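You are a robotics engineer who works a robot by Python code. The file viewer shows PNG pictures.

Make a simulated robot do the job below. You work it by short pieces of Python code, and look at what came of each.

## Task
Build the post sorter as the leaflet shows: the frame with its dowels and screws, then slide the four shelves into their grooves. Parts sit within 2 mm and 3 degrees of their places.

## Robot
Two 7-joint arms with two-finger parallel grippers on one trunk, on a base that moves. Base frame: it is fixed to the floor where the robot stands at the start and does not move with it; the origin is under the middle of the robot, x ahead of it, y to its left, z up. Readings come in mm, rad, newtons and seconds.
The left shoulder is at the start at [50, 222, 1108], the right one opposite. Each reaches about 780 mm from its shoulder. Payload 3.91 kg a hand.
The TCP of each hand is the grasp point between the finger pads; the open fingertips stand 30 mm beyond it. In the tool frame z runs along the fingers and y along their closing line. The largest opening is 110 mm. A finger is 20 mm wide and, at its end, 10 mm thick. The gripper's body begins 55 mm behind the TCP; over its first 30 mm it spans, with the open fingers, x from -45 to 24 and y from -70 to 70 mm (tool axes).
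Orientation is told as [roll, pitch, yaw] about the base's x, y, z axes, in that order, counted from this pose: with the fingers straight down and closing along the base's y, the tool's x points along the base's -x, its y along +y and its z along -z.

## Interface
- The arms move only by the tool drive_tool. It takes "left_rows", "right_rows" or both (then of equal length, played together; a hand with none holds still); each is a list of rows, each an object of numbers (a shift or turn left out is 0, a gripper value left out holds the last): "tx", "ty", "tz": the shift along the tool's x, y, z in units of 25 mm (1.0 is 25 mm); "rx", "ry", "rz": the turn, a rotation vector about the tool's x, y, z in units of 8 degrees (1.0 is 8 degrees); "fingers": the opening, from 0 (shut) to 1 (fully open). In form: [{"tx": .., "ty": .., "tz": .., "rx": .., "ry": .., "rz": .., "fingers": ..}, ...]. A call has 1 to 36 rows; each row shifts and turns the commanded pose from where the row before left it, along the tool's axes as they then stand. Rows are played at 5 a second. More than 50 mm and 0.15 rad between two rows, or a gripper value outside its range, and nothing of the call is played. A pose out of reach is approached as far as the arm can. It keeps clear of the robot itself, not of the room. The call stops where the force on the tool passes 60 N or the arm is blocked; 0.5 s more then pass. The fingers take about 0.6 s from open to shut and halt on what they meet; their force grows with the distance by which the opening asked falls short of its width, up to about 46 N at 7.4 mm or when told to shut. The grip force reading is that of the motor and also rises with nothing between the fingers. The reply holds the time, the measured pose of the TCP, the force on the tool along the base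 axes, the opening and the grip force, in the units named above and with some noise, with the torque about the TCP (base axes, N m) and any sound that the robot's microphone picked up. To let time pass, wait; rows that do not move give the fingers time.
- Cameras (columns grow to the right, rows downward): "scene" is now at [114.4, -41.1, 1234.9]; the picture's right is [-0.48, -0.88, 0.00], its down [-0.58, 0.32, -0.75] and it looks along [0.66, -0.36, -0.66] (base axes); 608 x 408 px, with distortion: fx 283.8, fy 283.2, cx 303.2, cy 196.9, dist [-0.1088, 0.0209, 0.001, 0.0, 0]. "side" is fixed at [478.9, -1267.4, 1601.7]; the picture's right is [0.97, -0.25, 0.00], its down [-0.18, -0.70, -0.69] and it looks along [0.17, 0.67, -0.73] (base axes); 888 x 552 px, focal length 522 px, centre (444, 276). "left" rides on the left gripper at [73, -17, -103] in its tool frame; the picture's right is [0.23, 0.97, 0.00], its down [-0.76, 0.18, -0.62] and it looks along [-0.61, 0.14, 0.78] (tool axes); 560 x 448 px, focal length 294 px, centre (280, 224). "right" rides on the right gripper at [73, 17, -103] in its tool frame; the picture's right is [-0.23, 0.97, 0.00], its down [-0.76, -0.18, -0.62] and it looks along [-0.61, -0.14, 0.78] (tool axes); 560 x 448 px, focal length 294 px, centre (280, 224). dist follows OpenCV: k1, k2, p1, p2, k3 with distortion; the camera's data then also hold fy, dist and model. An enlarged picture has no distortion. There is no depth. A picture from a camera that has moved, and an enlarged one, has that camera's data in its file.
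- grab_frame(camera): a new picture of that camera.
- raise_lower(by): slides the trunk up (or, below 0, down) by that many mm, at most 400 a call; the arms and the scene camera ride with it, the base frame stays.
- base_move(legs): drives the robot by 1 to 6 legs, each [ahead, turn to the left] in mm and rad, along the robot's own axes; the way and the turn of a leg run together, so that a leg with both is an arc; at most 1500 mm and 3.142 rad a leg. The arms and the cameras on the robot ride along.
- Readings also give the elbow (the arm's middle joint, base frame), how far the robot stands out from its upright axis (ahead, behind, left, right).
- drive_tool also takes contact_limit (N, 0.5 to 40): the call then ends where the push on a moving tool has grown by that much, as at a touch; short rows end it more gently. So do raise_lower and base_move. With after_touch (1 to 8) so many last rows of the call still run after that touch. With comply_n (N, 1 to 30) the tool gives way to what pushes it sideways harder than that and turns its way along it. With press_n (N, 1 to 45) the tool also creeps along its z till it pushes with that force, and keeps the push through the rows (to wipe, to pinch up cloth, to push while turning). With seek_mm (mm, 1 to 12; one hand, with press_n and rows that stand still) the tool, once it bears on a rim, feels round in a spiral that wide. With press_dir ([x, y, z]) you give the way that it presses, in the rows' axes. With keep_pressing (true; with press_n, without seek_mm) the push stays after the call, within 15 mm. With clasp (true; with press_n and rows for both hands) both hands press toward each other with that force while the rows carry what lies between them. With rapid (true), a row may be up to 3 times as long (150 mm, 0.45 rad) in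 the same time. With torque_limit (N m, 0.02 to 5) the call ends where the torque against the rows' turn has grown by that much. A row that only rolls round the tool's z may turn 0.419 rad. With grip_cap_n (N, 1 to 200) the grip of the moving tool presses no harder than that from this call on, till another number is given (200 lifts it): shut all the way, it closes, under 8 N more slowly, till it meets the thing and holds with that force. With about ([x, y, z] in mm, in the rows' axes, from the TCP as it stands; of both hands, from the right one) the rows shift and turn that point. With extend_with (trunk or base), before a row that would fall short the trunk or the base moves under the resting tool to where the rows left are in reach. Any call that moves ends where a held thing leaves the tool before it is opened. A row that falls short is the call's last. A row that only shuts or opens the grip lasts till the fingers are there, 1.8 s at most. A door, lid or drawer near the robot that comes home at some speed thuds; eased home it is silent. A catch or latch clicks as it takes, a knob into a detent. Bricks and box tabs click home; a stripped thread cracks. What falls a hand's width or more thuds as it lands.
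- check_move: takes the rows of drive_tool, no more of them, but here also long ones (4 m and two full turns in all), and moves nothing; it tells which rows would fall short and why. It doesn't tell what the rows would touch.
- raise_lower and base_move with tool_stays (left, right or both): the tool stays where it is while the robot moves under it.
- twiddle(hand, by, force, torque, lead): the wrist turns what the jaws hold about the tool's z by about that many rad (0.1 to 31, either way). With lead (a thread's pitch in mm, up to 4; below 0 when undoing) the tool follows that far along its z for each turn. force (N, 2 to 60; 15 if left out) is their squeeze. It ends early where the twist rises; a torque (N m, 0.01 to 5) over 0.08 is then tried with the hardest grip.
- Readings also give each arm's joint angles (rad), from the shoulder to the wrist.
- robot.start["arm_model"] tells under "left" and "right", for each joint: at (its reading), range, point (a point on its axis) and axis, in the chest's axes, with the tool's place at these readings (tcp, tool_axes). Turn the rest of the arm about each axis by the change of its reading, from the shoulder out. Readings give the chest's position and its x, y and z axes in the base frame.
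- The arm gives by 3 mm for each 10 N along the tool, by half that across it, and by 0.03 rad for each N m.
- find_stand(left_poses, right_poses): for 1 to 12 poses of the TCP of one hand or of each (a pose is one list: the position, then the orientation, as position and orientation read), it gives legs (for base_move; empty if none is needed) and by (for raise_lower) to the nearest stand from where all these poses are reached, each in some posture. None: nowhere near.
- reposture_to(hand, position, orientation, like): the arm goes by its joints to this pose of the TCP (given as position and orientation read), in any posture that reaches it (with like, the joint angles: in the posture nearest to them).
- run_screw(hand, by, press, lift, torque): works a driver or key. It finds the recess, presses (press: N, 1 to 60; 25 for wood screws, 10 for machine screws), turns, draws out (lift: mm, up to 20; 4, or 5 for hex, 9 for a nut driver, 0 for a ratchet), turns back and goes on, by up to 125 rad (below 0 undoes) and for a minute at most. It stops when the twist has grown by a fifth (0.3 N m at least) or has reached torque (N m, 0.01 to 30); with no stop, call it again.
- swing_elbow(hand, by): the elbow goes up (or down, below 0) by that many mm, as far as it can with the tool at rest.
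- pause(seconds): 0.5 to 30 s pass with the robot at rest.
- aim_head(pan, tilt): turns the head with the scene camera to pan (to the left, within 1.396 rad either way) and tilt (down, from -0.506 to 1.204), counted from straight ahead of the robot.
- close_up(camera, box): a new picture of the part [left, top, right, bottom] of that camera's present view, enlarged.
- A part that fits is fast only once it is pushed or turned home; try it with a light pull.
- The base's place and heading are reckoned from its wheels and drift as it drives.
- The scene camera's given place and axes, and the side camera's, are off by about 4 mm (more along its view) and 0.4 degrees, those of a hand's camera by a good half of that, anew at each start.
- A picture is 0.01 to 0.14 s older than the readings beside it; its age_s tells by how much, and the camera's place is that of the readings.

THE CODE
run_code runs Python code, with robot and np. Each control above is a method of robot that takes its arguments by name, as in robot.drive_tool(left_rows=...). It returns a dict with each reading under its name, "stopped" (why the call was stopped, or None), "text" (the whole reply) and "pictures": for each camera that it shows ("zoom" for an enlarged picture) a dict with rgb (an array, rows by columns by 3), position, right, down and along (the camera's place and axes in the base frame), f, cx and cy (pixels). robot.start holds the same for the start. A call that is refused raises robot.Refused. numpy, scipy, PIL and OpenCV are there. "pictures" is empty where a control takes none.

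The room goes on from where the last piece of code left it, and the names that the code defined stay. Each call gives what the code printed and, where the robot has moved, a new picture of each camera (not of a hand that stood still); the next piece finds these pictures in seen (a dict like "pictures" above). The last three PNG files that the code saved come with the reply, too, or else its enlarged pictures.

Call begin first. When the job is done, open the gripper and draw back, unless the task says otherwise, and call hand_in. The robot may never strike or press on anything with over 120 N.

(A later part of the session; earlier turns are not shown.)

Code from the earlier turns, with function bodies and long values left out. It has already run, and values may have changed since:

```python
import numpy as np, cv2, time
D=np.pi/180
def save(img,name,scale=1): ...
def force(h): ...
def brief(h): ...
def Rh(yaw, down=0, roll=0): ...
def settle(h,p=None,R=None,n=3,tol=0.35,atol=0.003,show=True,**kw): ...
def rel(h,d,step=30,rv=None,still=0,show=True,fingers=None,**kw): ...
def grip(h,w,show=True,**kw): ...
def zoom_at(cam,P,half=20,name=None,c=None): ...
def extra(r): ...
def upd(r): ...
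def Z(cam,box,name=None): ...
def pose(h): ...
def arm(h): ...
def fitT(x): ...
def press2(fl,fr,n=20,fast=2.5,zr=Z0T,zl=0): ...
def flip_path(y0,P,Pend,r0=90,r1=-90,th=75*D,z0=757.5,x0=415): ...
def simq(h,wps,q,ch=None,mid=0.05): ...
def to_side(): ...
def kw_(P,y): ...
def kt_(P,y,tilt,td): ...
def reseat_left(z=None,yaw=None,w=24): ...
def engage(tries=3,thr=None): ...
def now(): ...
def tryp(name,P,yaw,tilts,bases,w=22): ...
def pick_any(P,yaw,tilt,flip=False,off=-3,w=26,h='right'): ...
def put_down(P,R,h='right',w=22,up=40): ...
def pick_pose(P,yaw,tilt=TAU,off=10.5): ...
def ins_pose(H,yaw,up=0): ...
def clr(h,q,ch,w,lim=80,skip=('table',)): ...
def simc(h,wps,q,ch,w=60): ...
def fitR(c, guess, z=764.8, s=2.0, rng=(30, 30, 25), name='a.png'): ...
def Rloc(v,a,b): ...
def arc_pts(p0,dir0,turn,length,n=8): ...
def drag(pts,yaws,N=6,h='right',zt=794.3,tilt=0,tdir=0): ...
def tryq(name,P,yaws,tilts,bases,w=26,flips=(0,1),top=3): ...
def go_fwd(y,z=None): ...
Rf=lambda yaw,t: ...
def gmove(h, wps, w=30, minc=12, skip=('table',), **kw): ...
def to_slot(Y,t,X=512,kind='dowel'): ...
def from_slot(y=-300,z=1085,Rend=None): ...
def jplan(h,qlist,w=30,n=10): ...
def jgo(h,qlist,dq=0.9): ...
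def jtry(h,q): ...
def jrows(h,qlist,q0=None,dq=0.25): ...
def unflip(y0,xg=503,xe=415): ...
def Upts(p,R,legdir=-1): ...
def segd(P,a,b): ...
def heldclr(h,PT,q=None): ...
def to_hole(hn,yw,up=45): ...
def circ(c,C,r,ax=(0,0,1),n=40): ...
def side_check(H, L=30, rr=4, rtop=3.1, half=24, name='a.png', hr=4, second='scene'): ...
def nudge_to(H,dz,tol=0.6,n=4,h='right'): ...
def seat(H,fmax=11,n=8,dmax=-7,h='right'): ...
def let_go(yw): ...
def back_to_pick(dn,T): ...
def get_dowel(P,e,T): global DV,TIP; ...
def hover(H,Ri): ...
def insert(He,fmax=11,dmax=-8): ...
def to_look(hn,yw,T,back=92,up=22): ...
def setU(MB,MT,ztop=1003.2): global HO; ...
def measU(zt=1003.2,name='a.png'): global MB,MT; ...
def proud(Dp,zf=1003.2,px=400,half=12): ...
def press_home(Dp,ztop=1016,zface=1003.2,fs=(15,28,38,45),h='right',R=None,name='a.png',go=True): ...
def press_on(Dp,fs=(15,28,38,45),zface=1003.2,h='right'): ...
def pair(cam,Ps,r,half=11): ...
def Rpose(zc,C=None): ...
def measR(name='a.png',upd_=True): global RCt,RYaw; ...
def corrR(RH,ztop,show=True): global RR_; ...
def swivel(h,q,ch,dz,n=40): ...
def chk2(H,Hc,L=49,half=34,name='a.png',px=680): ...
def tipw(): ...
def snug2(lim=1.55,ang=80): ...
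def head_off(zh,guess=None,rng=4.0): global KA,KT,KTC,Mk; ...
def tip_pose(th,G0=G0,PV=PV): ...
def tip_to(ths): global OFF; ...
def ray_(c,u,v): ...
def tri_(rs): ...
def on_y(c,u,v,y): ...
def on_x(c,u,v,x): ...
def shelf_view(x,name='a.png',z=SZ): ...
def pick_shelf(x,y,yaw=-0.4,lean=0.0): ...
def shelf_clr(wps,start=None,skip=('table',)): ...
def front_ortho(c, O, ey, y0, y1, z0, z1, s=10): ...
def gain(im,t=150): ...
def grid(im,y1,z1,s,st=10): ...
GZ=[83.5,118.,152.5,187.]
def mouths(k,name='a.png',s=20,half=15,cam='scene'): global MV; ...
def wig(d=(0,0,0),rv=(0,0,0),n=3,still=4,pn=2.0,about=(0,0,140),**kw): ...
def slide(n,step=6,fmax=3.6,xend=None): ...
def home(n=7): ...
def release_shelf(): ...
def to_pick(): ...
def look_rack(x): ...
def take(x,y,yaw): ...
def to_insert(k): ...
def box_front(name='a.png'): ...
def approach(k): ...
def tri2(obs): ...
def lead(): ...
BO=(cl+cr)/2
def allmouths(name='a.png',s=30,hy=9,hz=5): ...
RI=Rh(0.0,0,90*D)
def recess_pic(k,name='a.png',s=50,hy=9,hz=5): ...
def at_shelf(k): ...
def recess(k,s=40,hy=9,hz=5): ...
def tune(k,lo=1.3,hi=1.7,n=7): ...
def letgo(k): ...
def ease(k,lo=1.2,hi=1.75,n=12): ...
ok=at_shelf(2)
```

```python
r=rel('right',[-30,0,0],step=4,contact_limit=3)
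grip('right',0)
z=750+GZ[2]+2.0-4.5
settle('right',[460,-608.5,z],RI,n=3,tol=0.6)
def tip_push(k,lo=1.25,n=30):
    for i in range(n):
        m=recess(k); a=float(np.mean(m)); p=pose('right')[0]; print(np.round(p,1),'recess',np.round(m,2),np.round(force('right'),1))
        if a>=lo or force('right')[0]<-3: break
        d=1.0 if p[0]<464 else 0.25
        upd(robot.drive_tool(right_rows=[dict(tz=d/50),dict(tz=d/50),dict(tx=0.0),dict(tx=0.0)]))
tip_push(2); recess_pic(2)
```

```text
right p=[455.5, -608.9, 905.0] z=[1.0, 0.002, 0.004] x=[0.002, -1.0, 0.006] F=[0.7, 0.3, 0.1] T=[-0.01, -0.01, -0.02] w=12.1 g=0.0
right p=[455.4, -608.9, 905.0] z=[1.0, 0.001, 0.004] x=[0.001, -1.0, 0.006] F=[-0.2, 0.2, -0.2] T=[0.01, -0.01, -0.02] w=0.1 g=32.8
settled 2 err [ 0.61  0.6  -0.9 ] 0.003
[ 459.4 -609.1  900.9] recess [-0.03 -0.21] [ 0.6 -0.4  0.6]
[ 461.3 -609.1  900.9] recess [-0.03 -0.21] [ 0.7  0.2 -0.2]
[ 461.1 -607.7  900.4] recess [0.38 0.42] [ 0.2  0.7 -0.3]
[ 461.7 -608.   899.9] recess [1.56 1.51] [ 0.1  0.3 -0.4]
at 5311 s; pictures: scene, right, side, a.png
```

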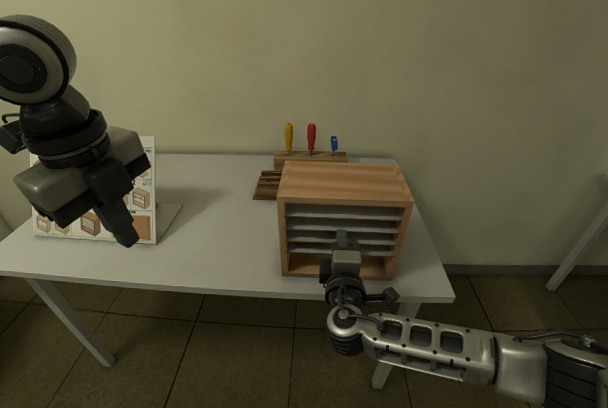

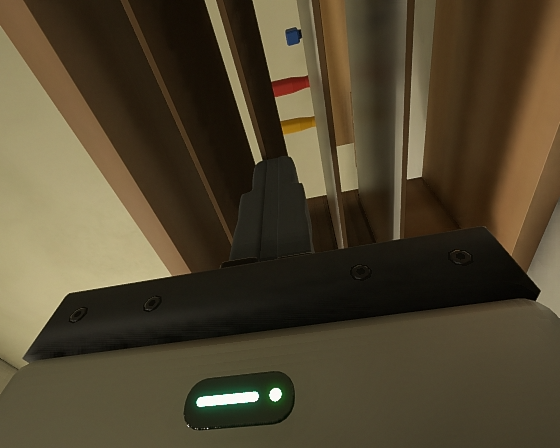

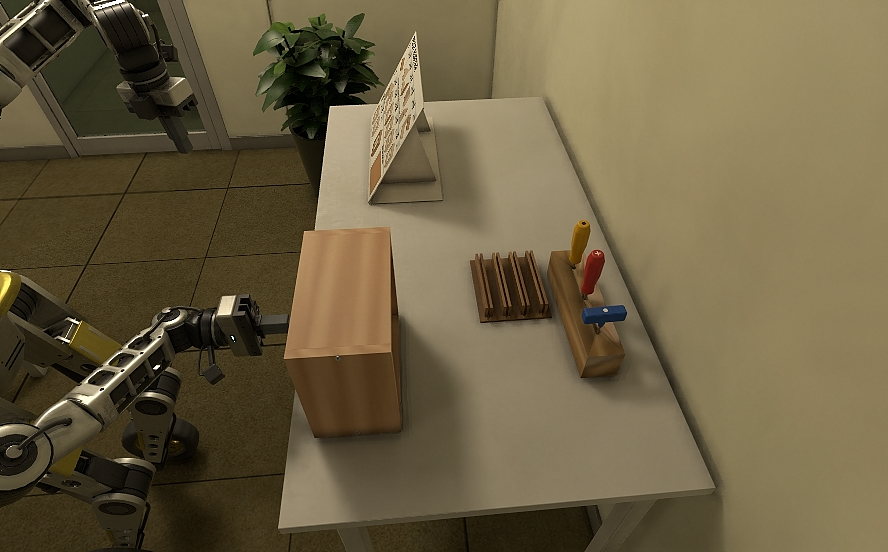

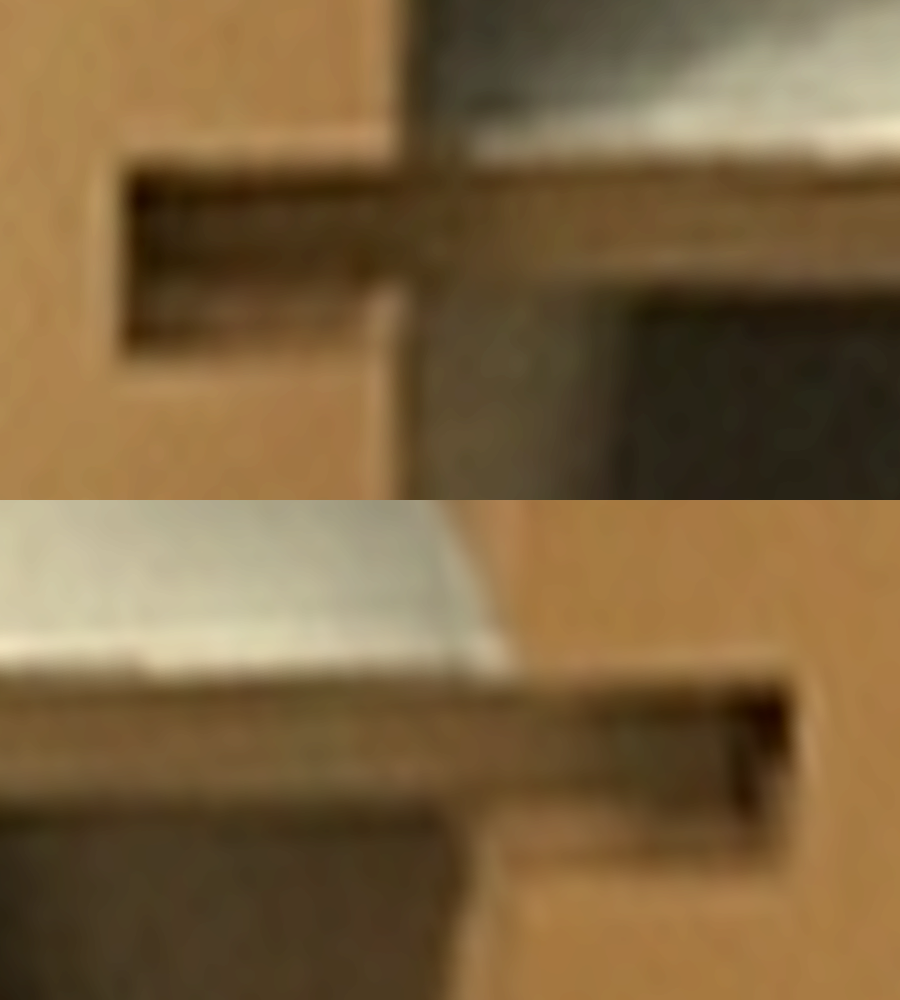

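```python
r=rel('right',[-22,0,0],step=4); print(recess(2))
grip('right',12)
ok=at_shelf(3)
if ok:
    upd(robot.drive_tool(right_rows=[dict(fingers=float(v/110)) for v in (9,6,3,0,0,0,0)])); print(brief('right'))
    wig(d=(-0.8,0,0),n=2,still=4,pn=0)
    m=letgo(3)
    r=rel('right',[-36,0,0],step=4,contact_limit=3); print(recess(3)); recess_pic(3)
```

```text
right p=[439.1, -608.7, 900.6] z=[1.0, -0.001, -0.003] x=[-0.001, -1.0, 0.003] F=[-0.2, -0.4, -0.7] T=[-0.01, -0.0, -0.05] w=0.1 g=32.7
[np.float64(1.56), np.float64(1.51)]
right p=[439.1, -608.8, 900.6] z=[1.0, -0.001, -0.003] x=[-0.001, -1.0, 0.003] F=[-0.5, 0.1, -0.8] T=[0.02, -0.03, 0.02] w=12.0 g=0.1
right p=[442.3, -607.5, 939.4] z=[1.0, -0.001, -0.003] x=[-0.001, -1.0, 0.003] F=[-1.2, 0.1, -1.0] T=[-0.01, -0.01, -0.03] w=12.0 g=0.1 [ 0.82  0.4  -1.48  1.71 -0.73 -1.32  0.11] {'U': 14}
settled 2 err [-0.49 -0.23 -0.3 ] 0.01
right p=[487.6, -607.8, 941.2] z=[1.0, -0.001, -0.007] x=[-0.001, -1.0, -0.003] F=[0.5, 1.2, -0.3] T=[-0.04, 0.03, 0.02] w=12.0 g=0.1
settled 1 err [-0.09  1.49  0.4 ] 0.0068
right p=[488.8, -609.0, 938.7] z=[1.0, -0.004, 0.001] x=[-0.004, -1.0, -0.004] F=[-0.7, -0.6, 2.1] T=[-0.11, -0.03, 0.0] w=1.9 g=46.3
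lead [[636.0, -485.4, 939.4], [635.5, -733.4, 938.4]] F [ 1.3 -0.2  2.9] T [-0.11 -0.02  0.01] []
open [1.4  1.62] right p=[487.8, -609.2, 938.7] z=[1.0, -0.002, 0.001] x=[-0.002, -1.0, -0.002] F=[-0.3, -0.4, 0.0] T=[0.04, 0.01, 0.03] w=12.0 g=0.1
right p=[452.0, -609.7, 939.2] z=[1.0, -0.002, -0.001] x=[-0.002, -1.0, -0.002] F=[0.3, -0.5, 0.0] T=[0.02, 0.0, 0.01] w=12.0 g=0.0
[np.float64(1.4), np.float64(1.63)]
at 5327 s; pictures: scene, right, side, a.png
```

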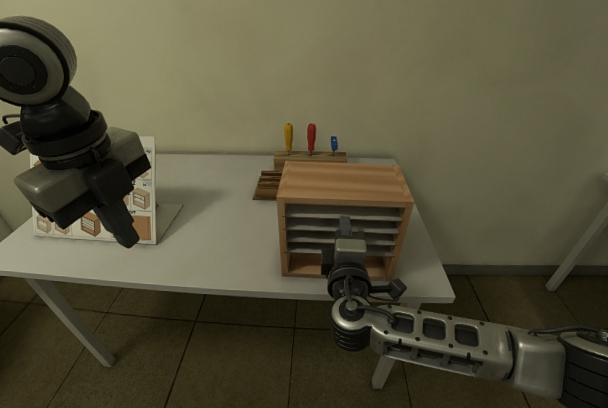

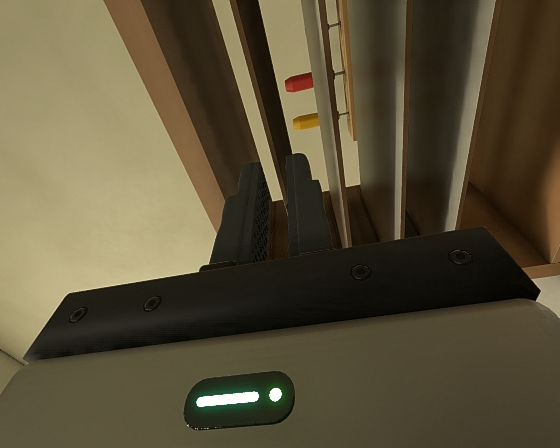

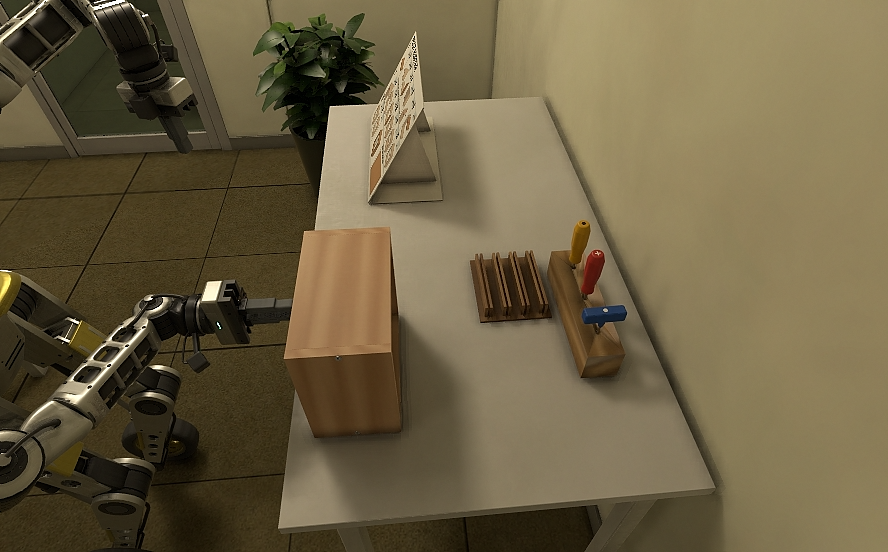

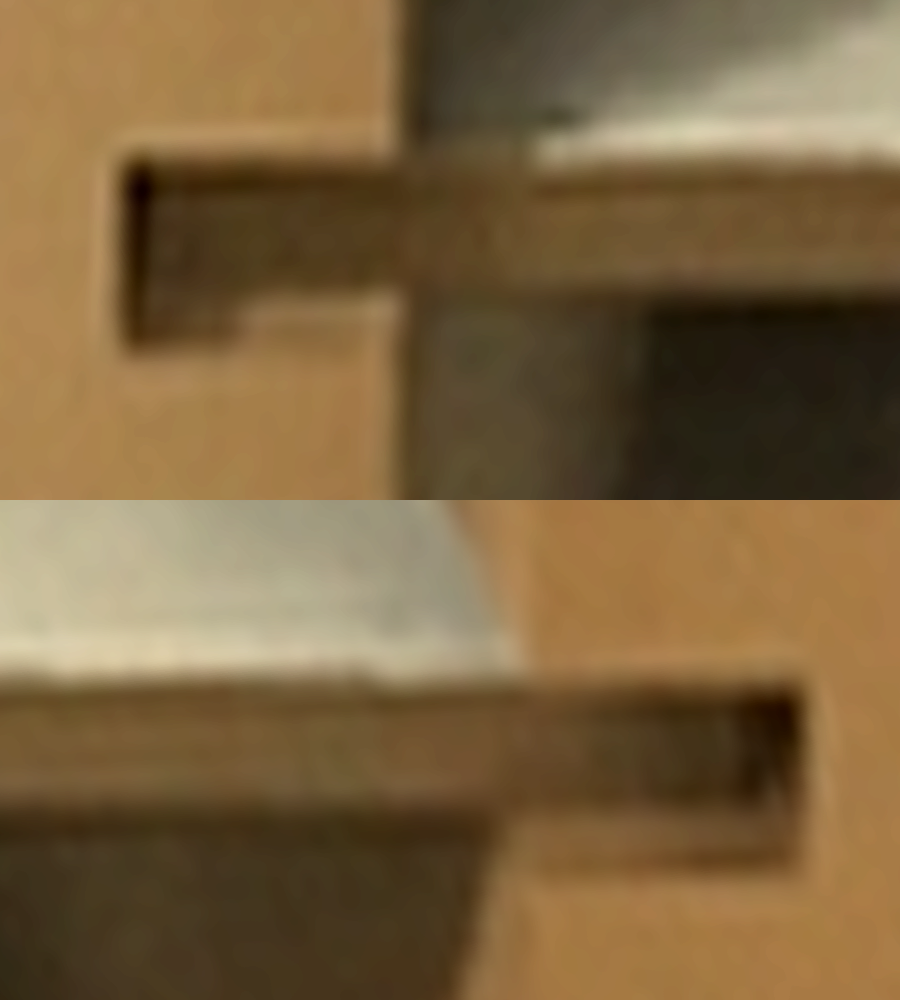

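```python
gmove('right',[([400,-625,945],Rh(0,5*D,90*D)),([385,-760,960],Rh(0,42*D,90*D)),([300,-840,1060],Rh(0,70*D,100*D))],w=12,astep=0.11,step=20)
grip('right',110); grip('left',110)
for k in range(4): print(k,np.round(recess(k),2))
c=zoom_at('scene',BO+[30,0,118],185); save(gain(c['rgb']),'a.png')
c=Z('side',[250,200,650,450]); save(gain(c['rgb']),'b.png')
save(robot.start['pictures']['side']['rgb'],'c.png')
```

```text
right p=[299.9, -842.3, 1060.4] z=[0.339, 0.005, -0.941] x=[-0.158, -0.985, -0.062] F=[1.0, 0.2, 0.4] T=[-0.03, 0.05, -0.01] w=12.0 g=0.1 [ 1.22  1.24 -0.92  2.24  1.39 -1.68 -0.48] {}
right p=[299.9, -842.3, 1060.4] z=[0.339, 0.004, -0.941] x=[-0.16, -0.985, -0.062] F=[0.1, 0.1, -0.1] T=[-0.04, -0.01, 0.01] w=109.9 g=0.1
left p=[273.7, -318.1, 1092.4] z=[0.096, -0.004, -0.995] x=[0.37, 0.928, 0.032] F=[-0.6, 0.2, 0.1] T=[0.01, 0.03, 0.02] w=110.0 g=0.0
0 [1.44 1.52]
1 [1.46 1.95]
2 [1.46 1.57]
3 [1.4  1.75]
at 5335 s; pictures: scene, right, left, side, a.png, b.png, c.png
```

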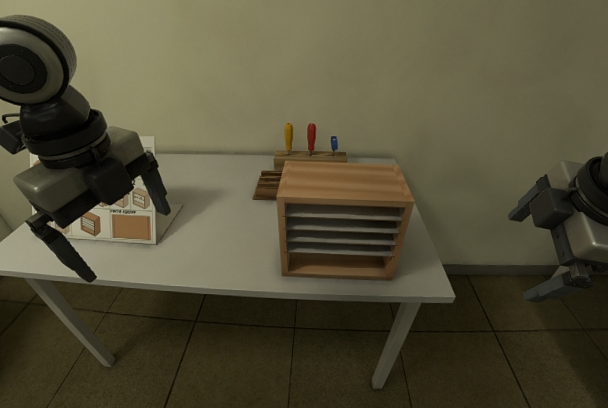

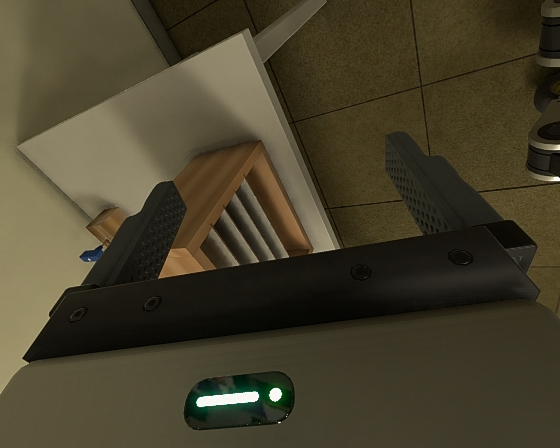

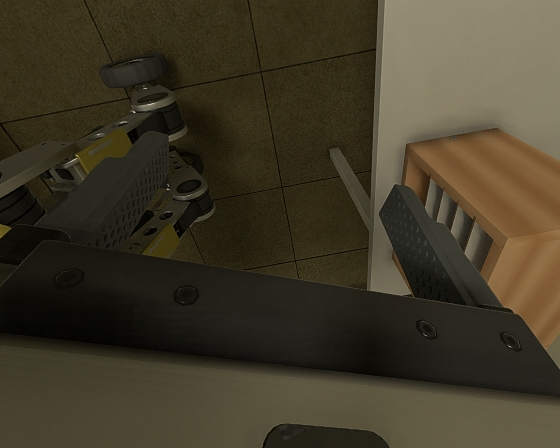

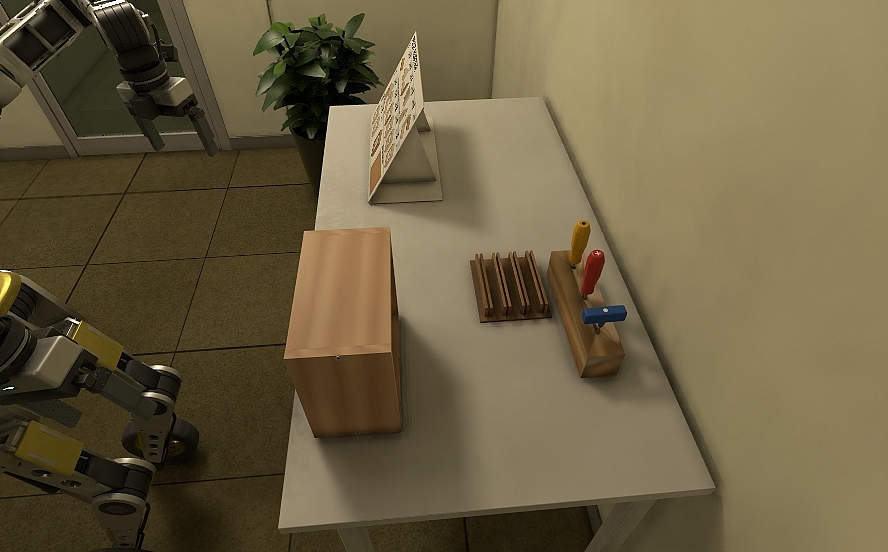

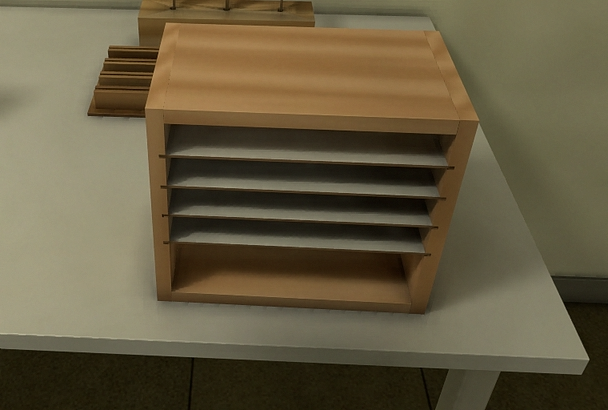

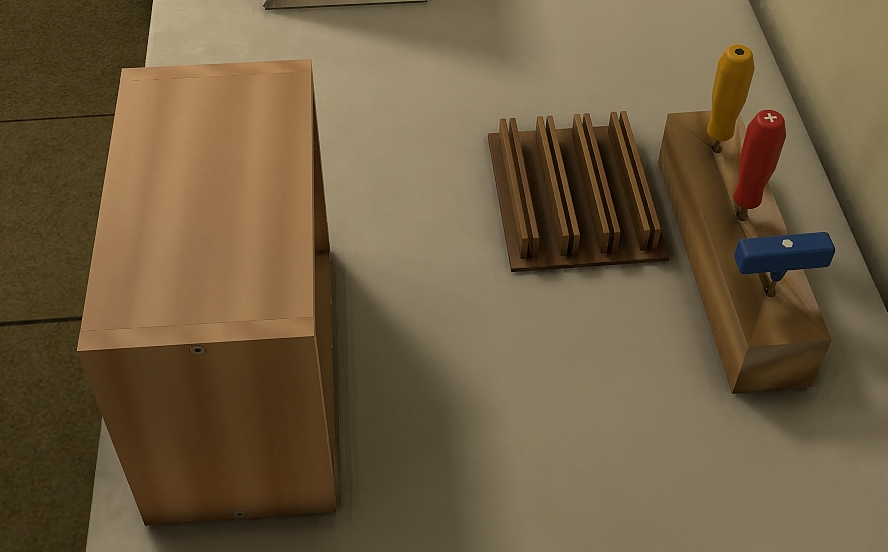

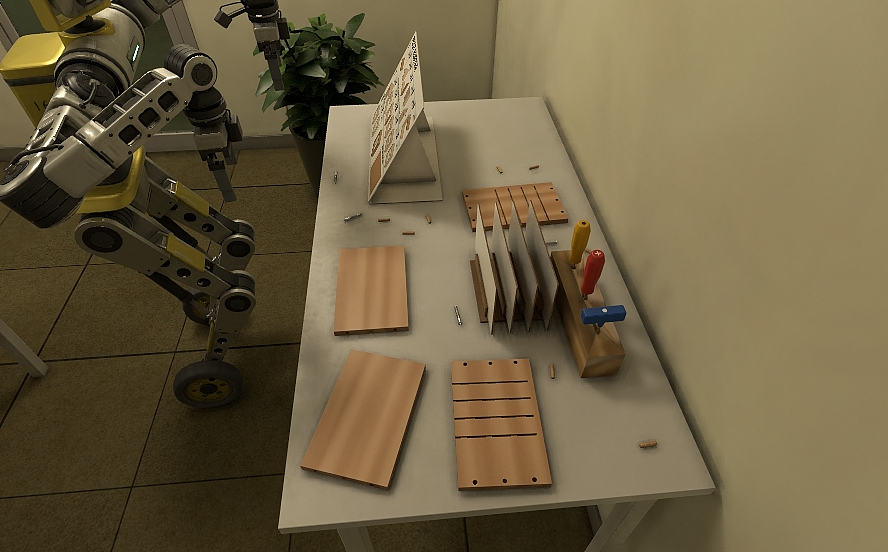

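```python
r=upd(robot.pause(seconds=5))
for k in range(4): print(k,np.round(recess(k),2))
print(brief('right')); print(brief('left')); print(extra(r))
allmouths('a.png',s=20)
```

```text
0 [1.44 1.52]
1 [1.46 1.96]
2 [1.44 1.58]
3 [1.39 1.77]
right p=[299.8, -842.3, 1060.4] z=[0.339, 0.004, -0.941] x=[-0.16, -0.985, -0.062] F=[-0.3, -0.1, 0.6] T=[0.01, 0.04, -0.02] w=109.9 g=0.0
left p=[273.7, -318.1, 1092.4] z=[0.096, -0.004, -0.995] x=[0.37, 0.928, 0.032] F=[0.2, -0.7, 0.8] T=[0.04, 0.02, 0.02] w=110.0 g=0.0
[]
at 5340 s; pictures: scene, side, a.png
```

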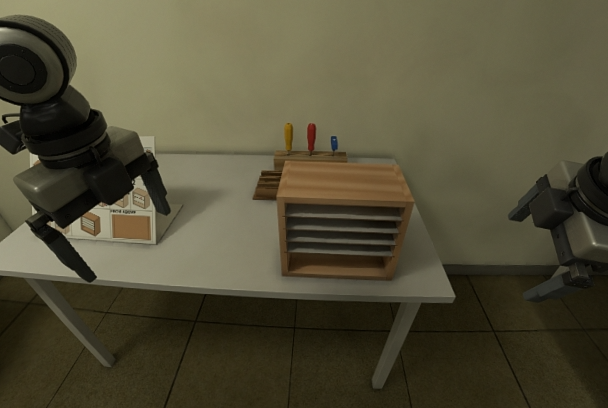

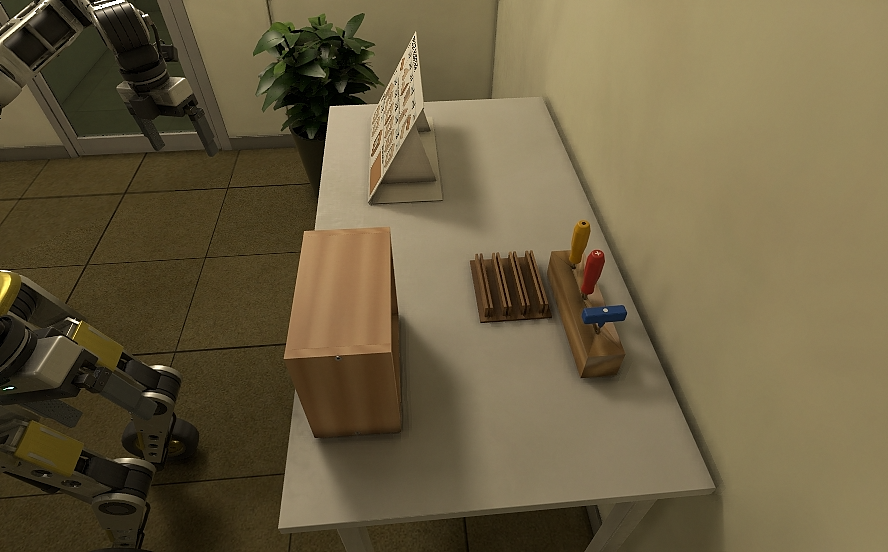

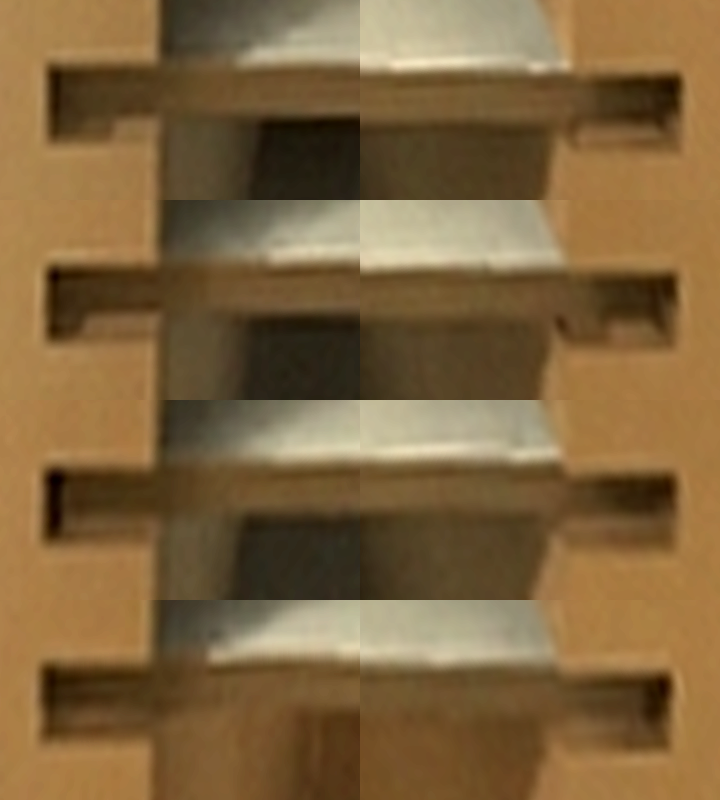

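Request:
hand_in()

```text
Handed in.
```

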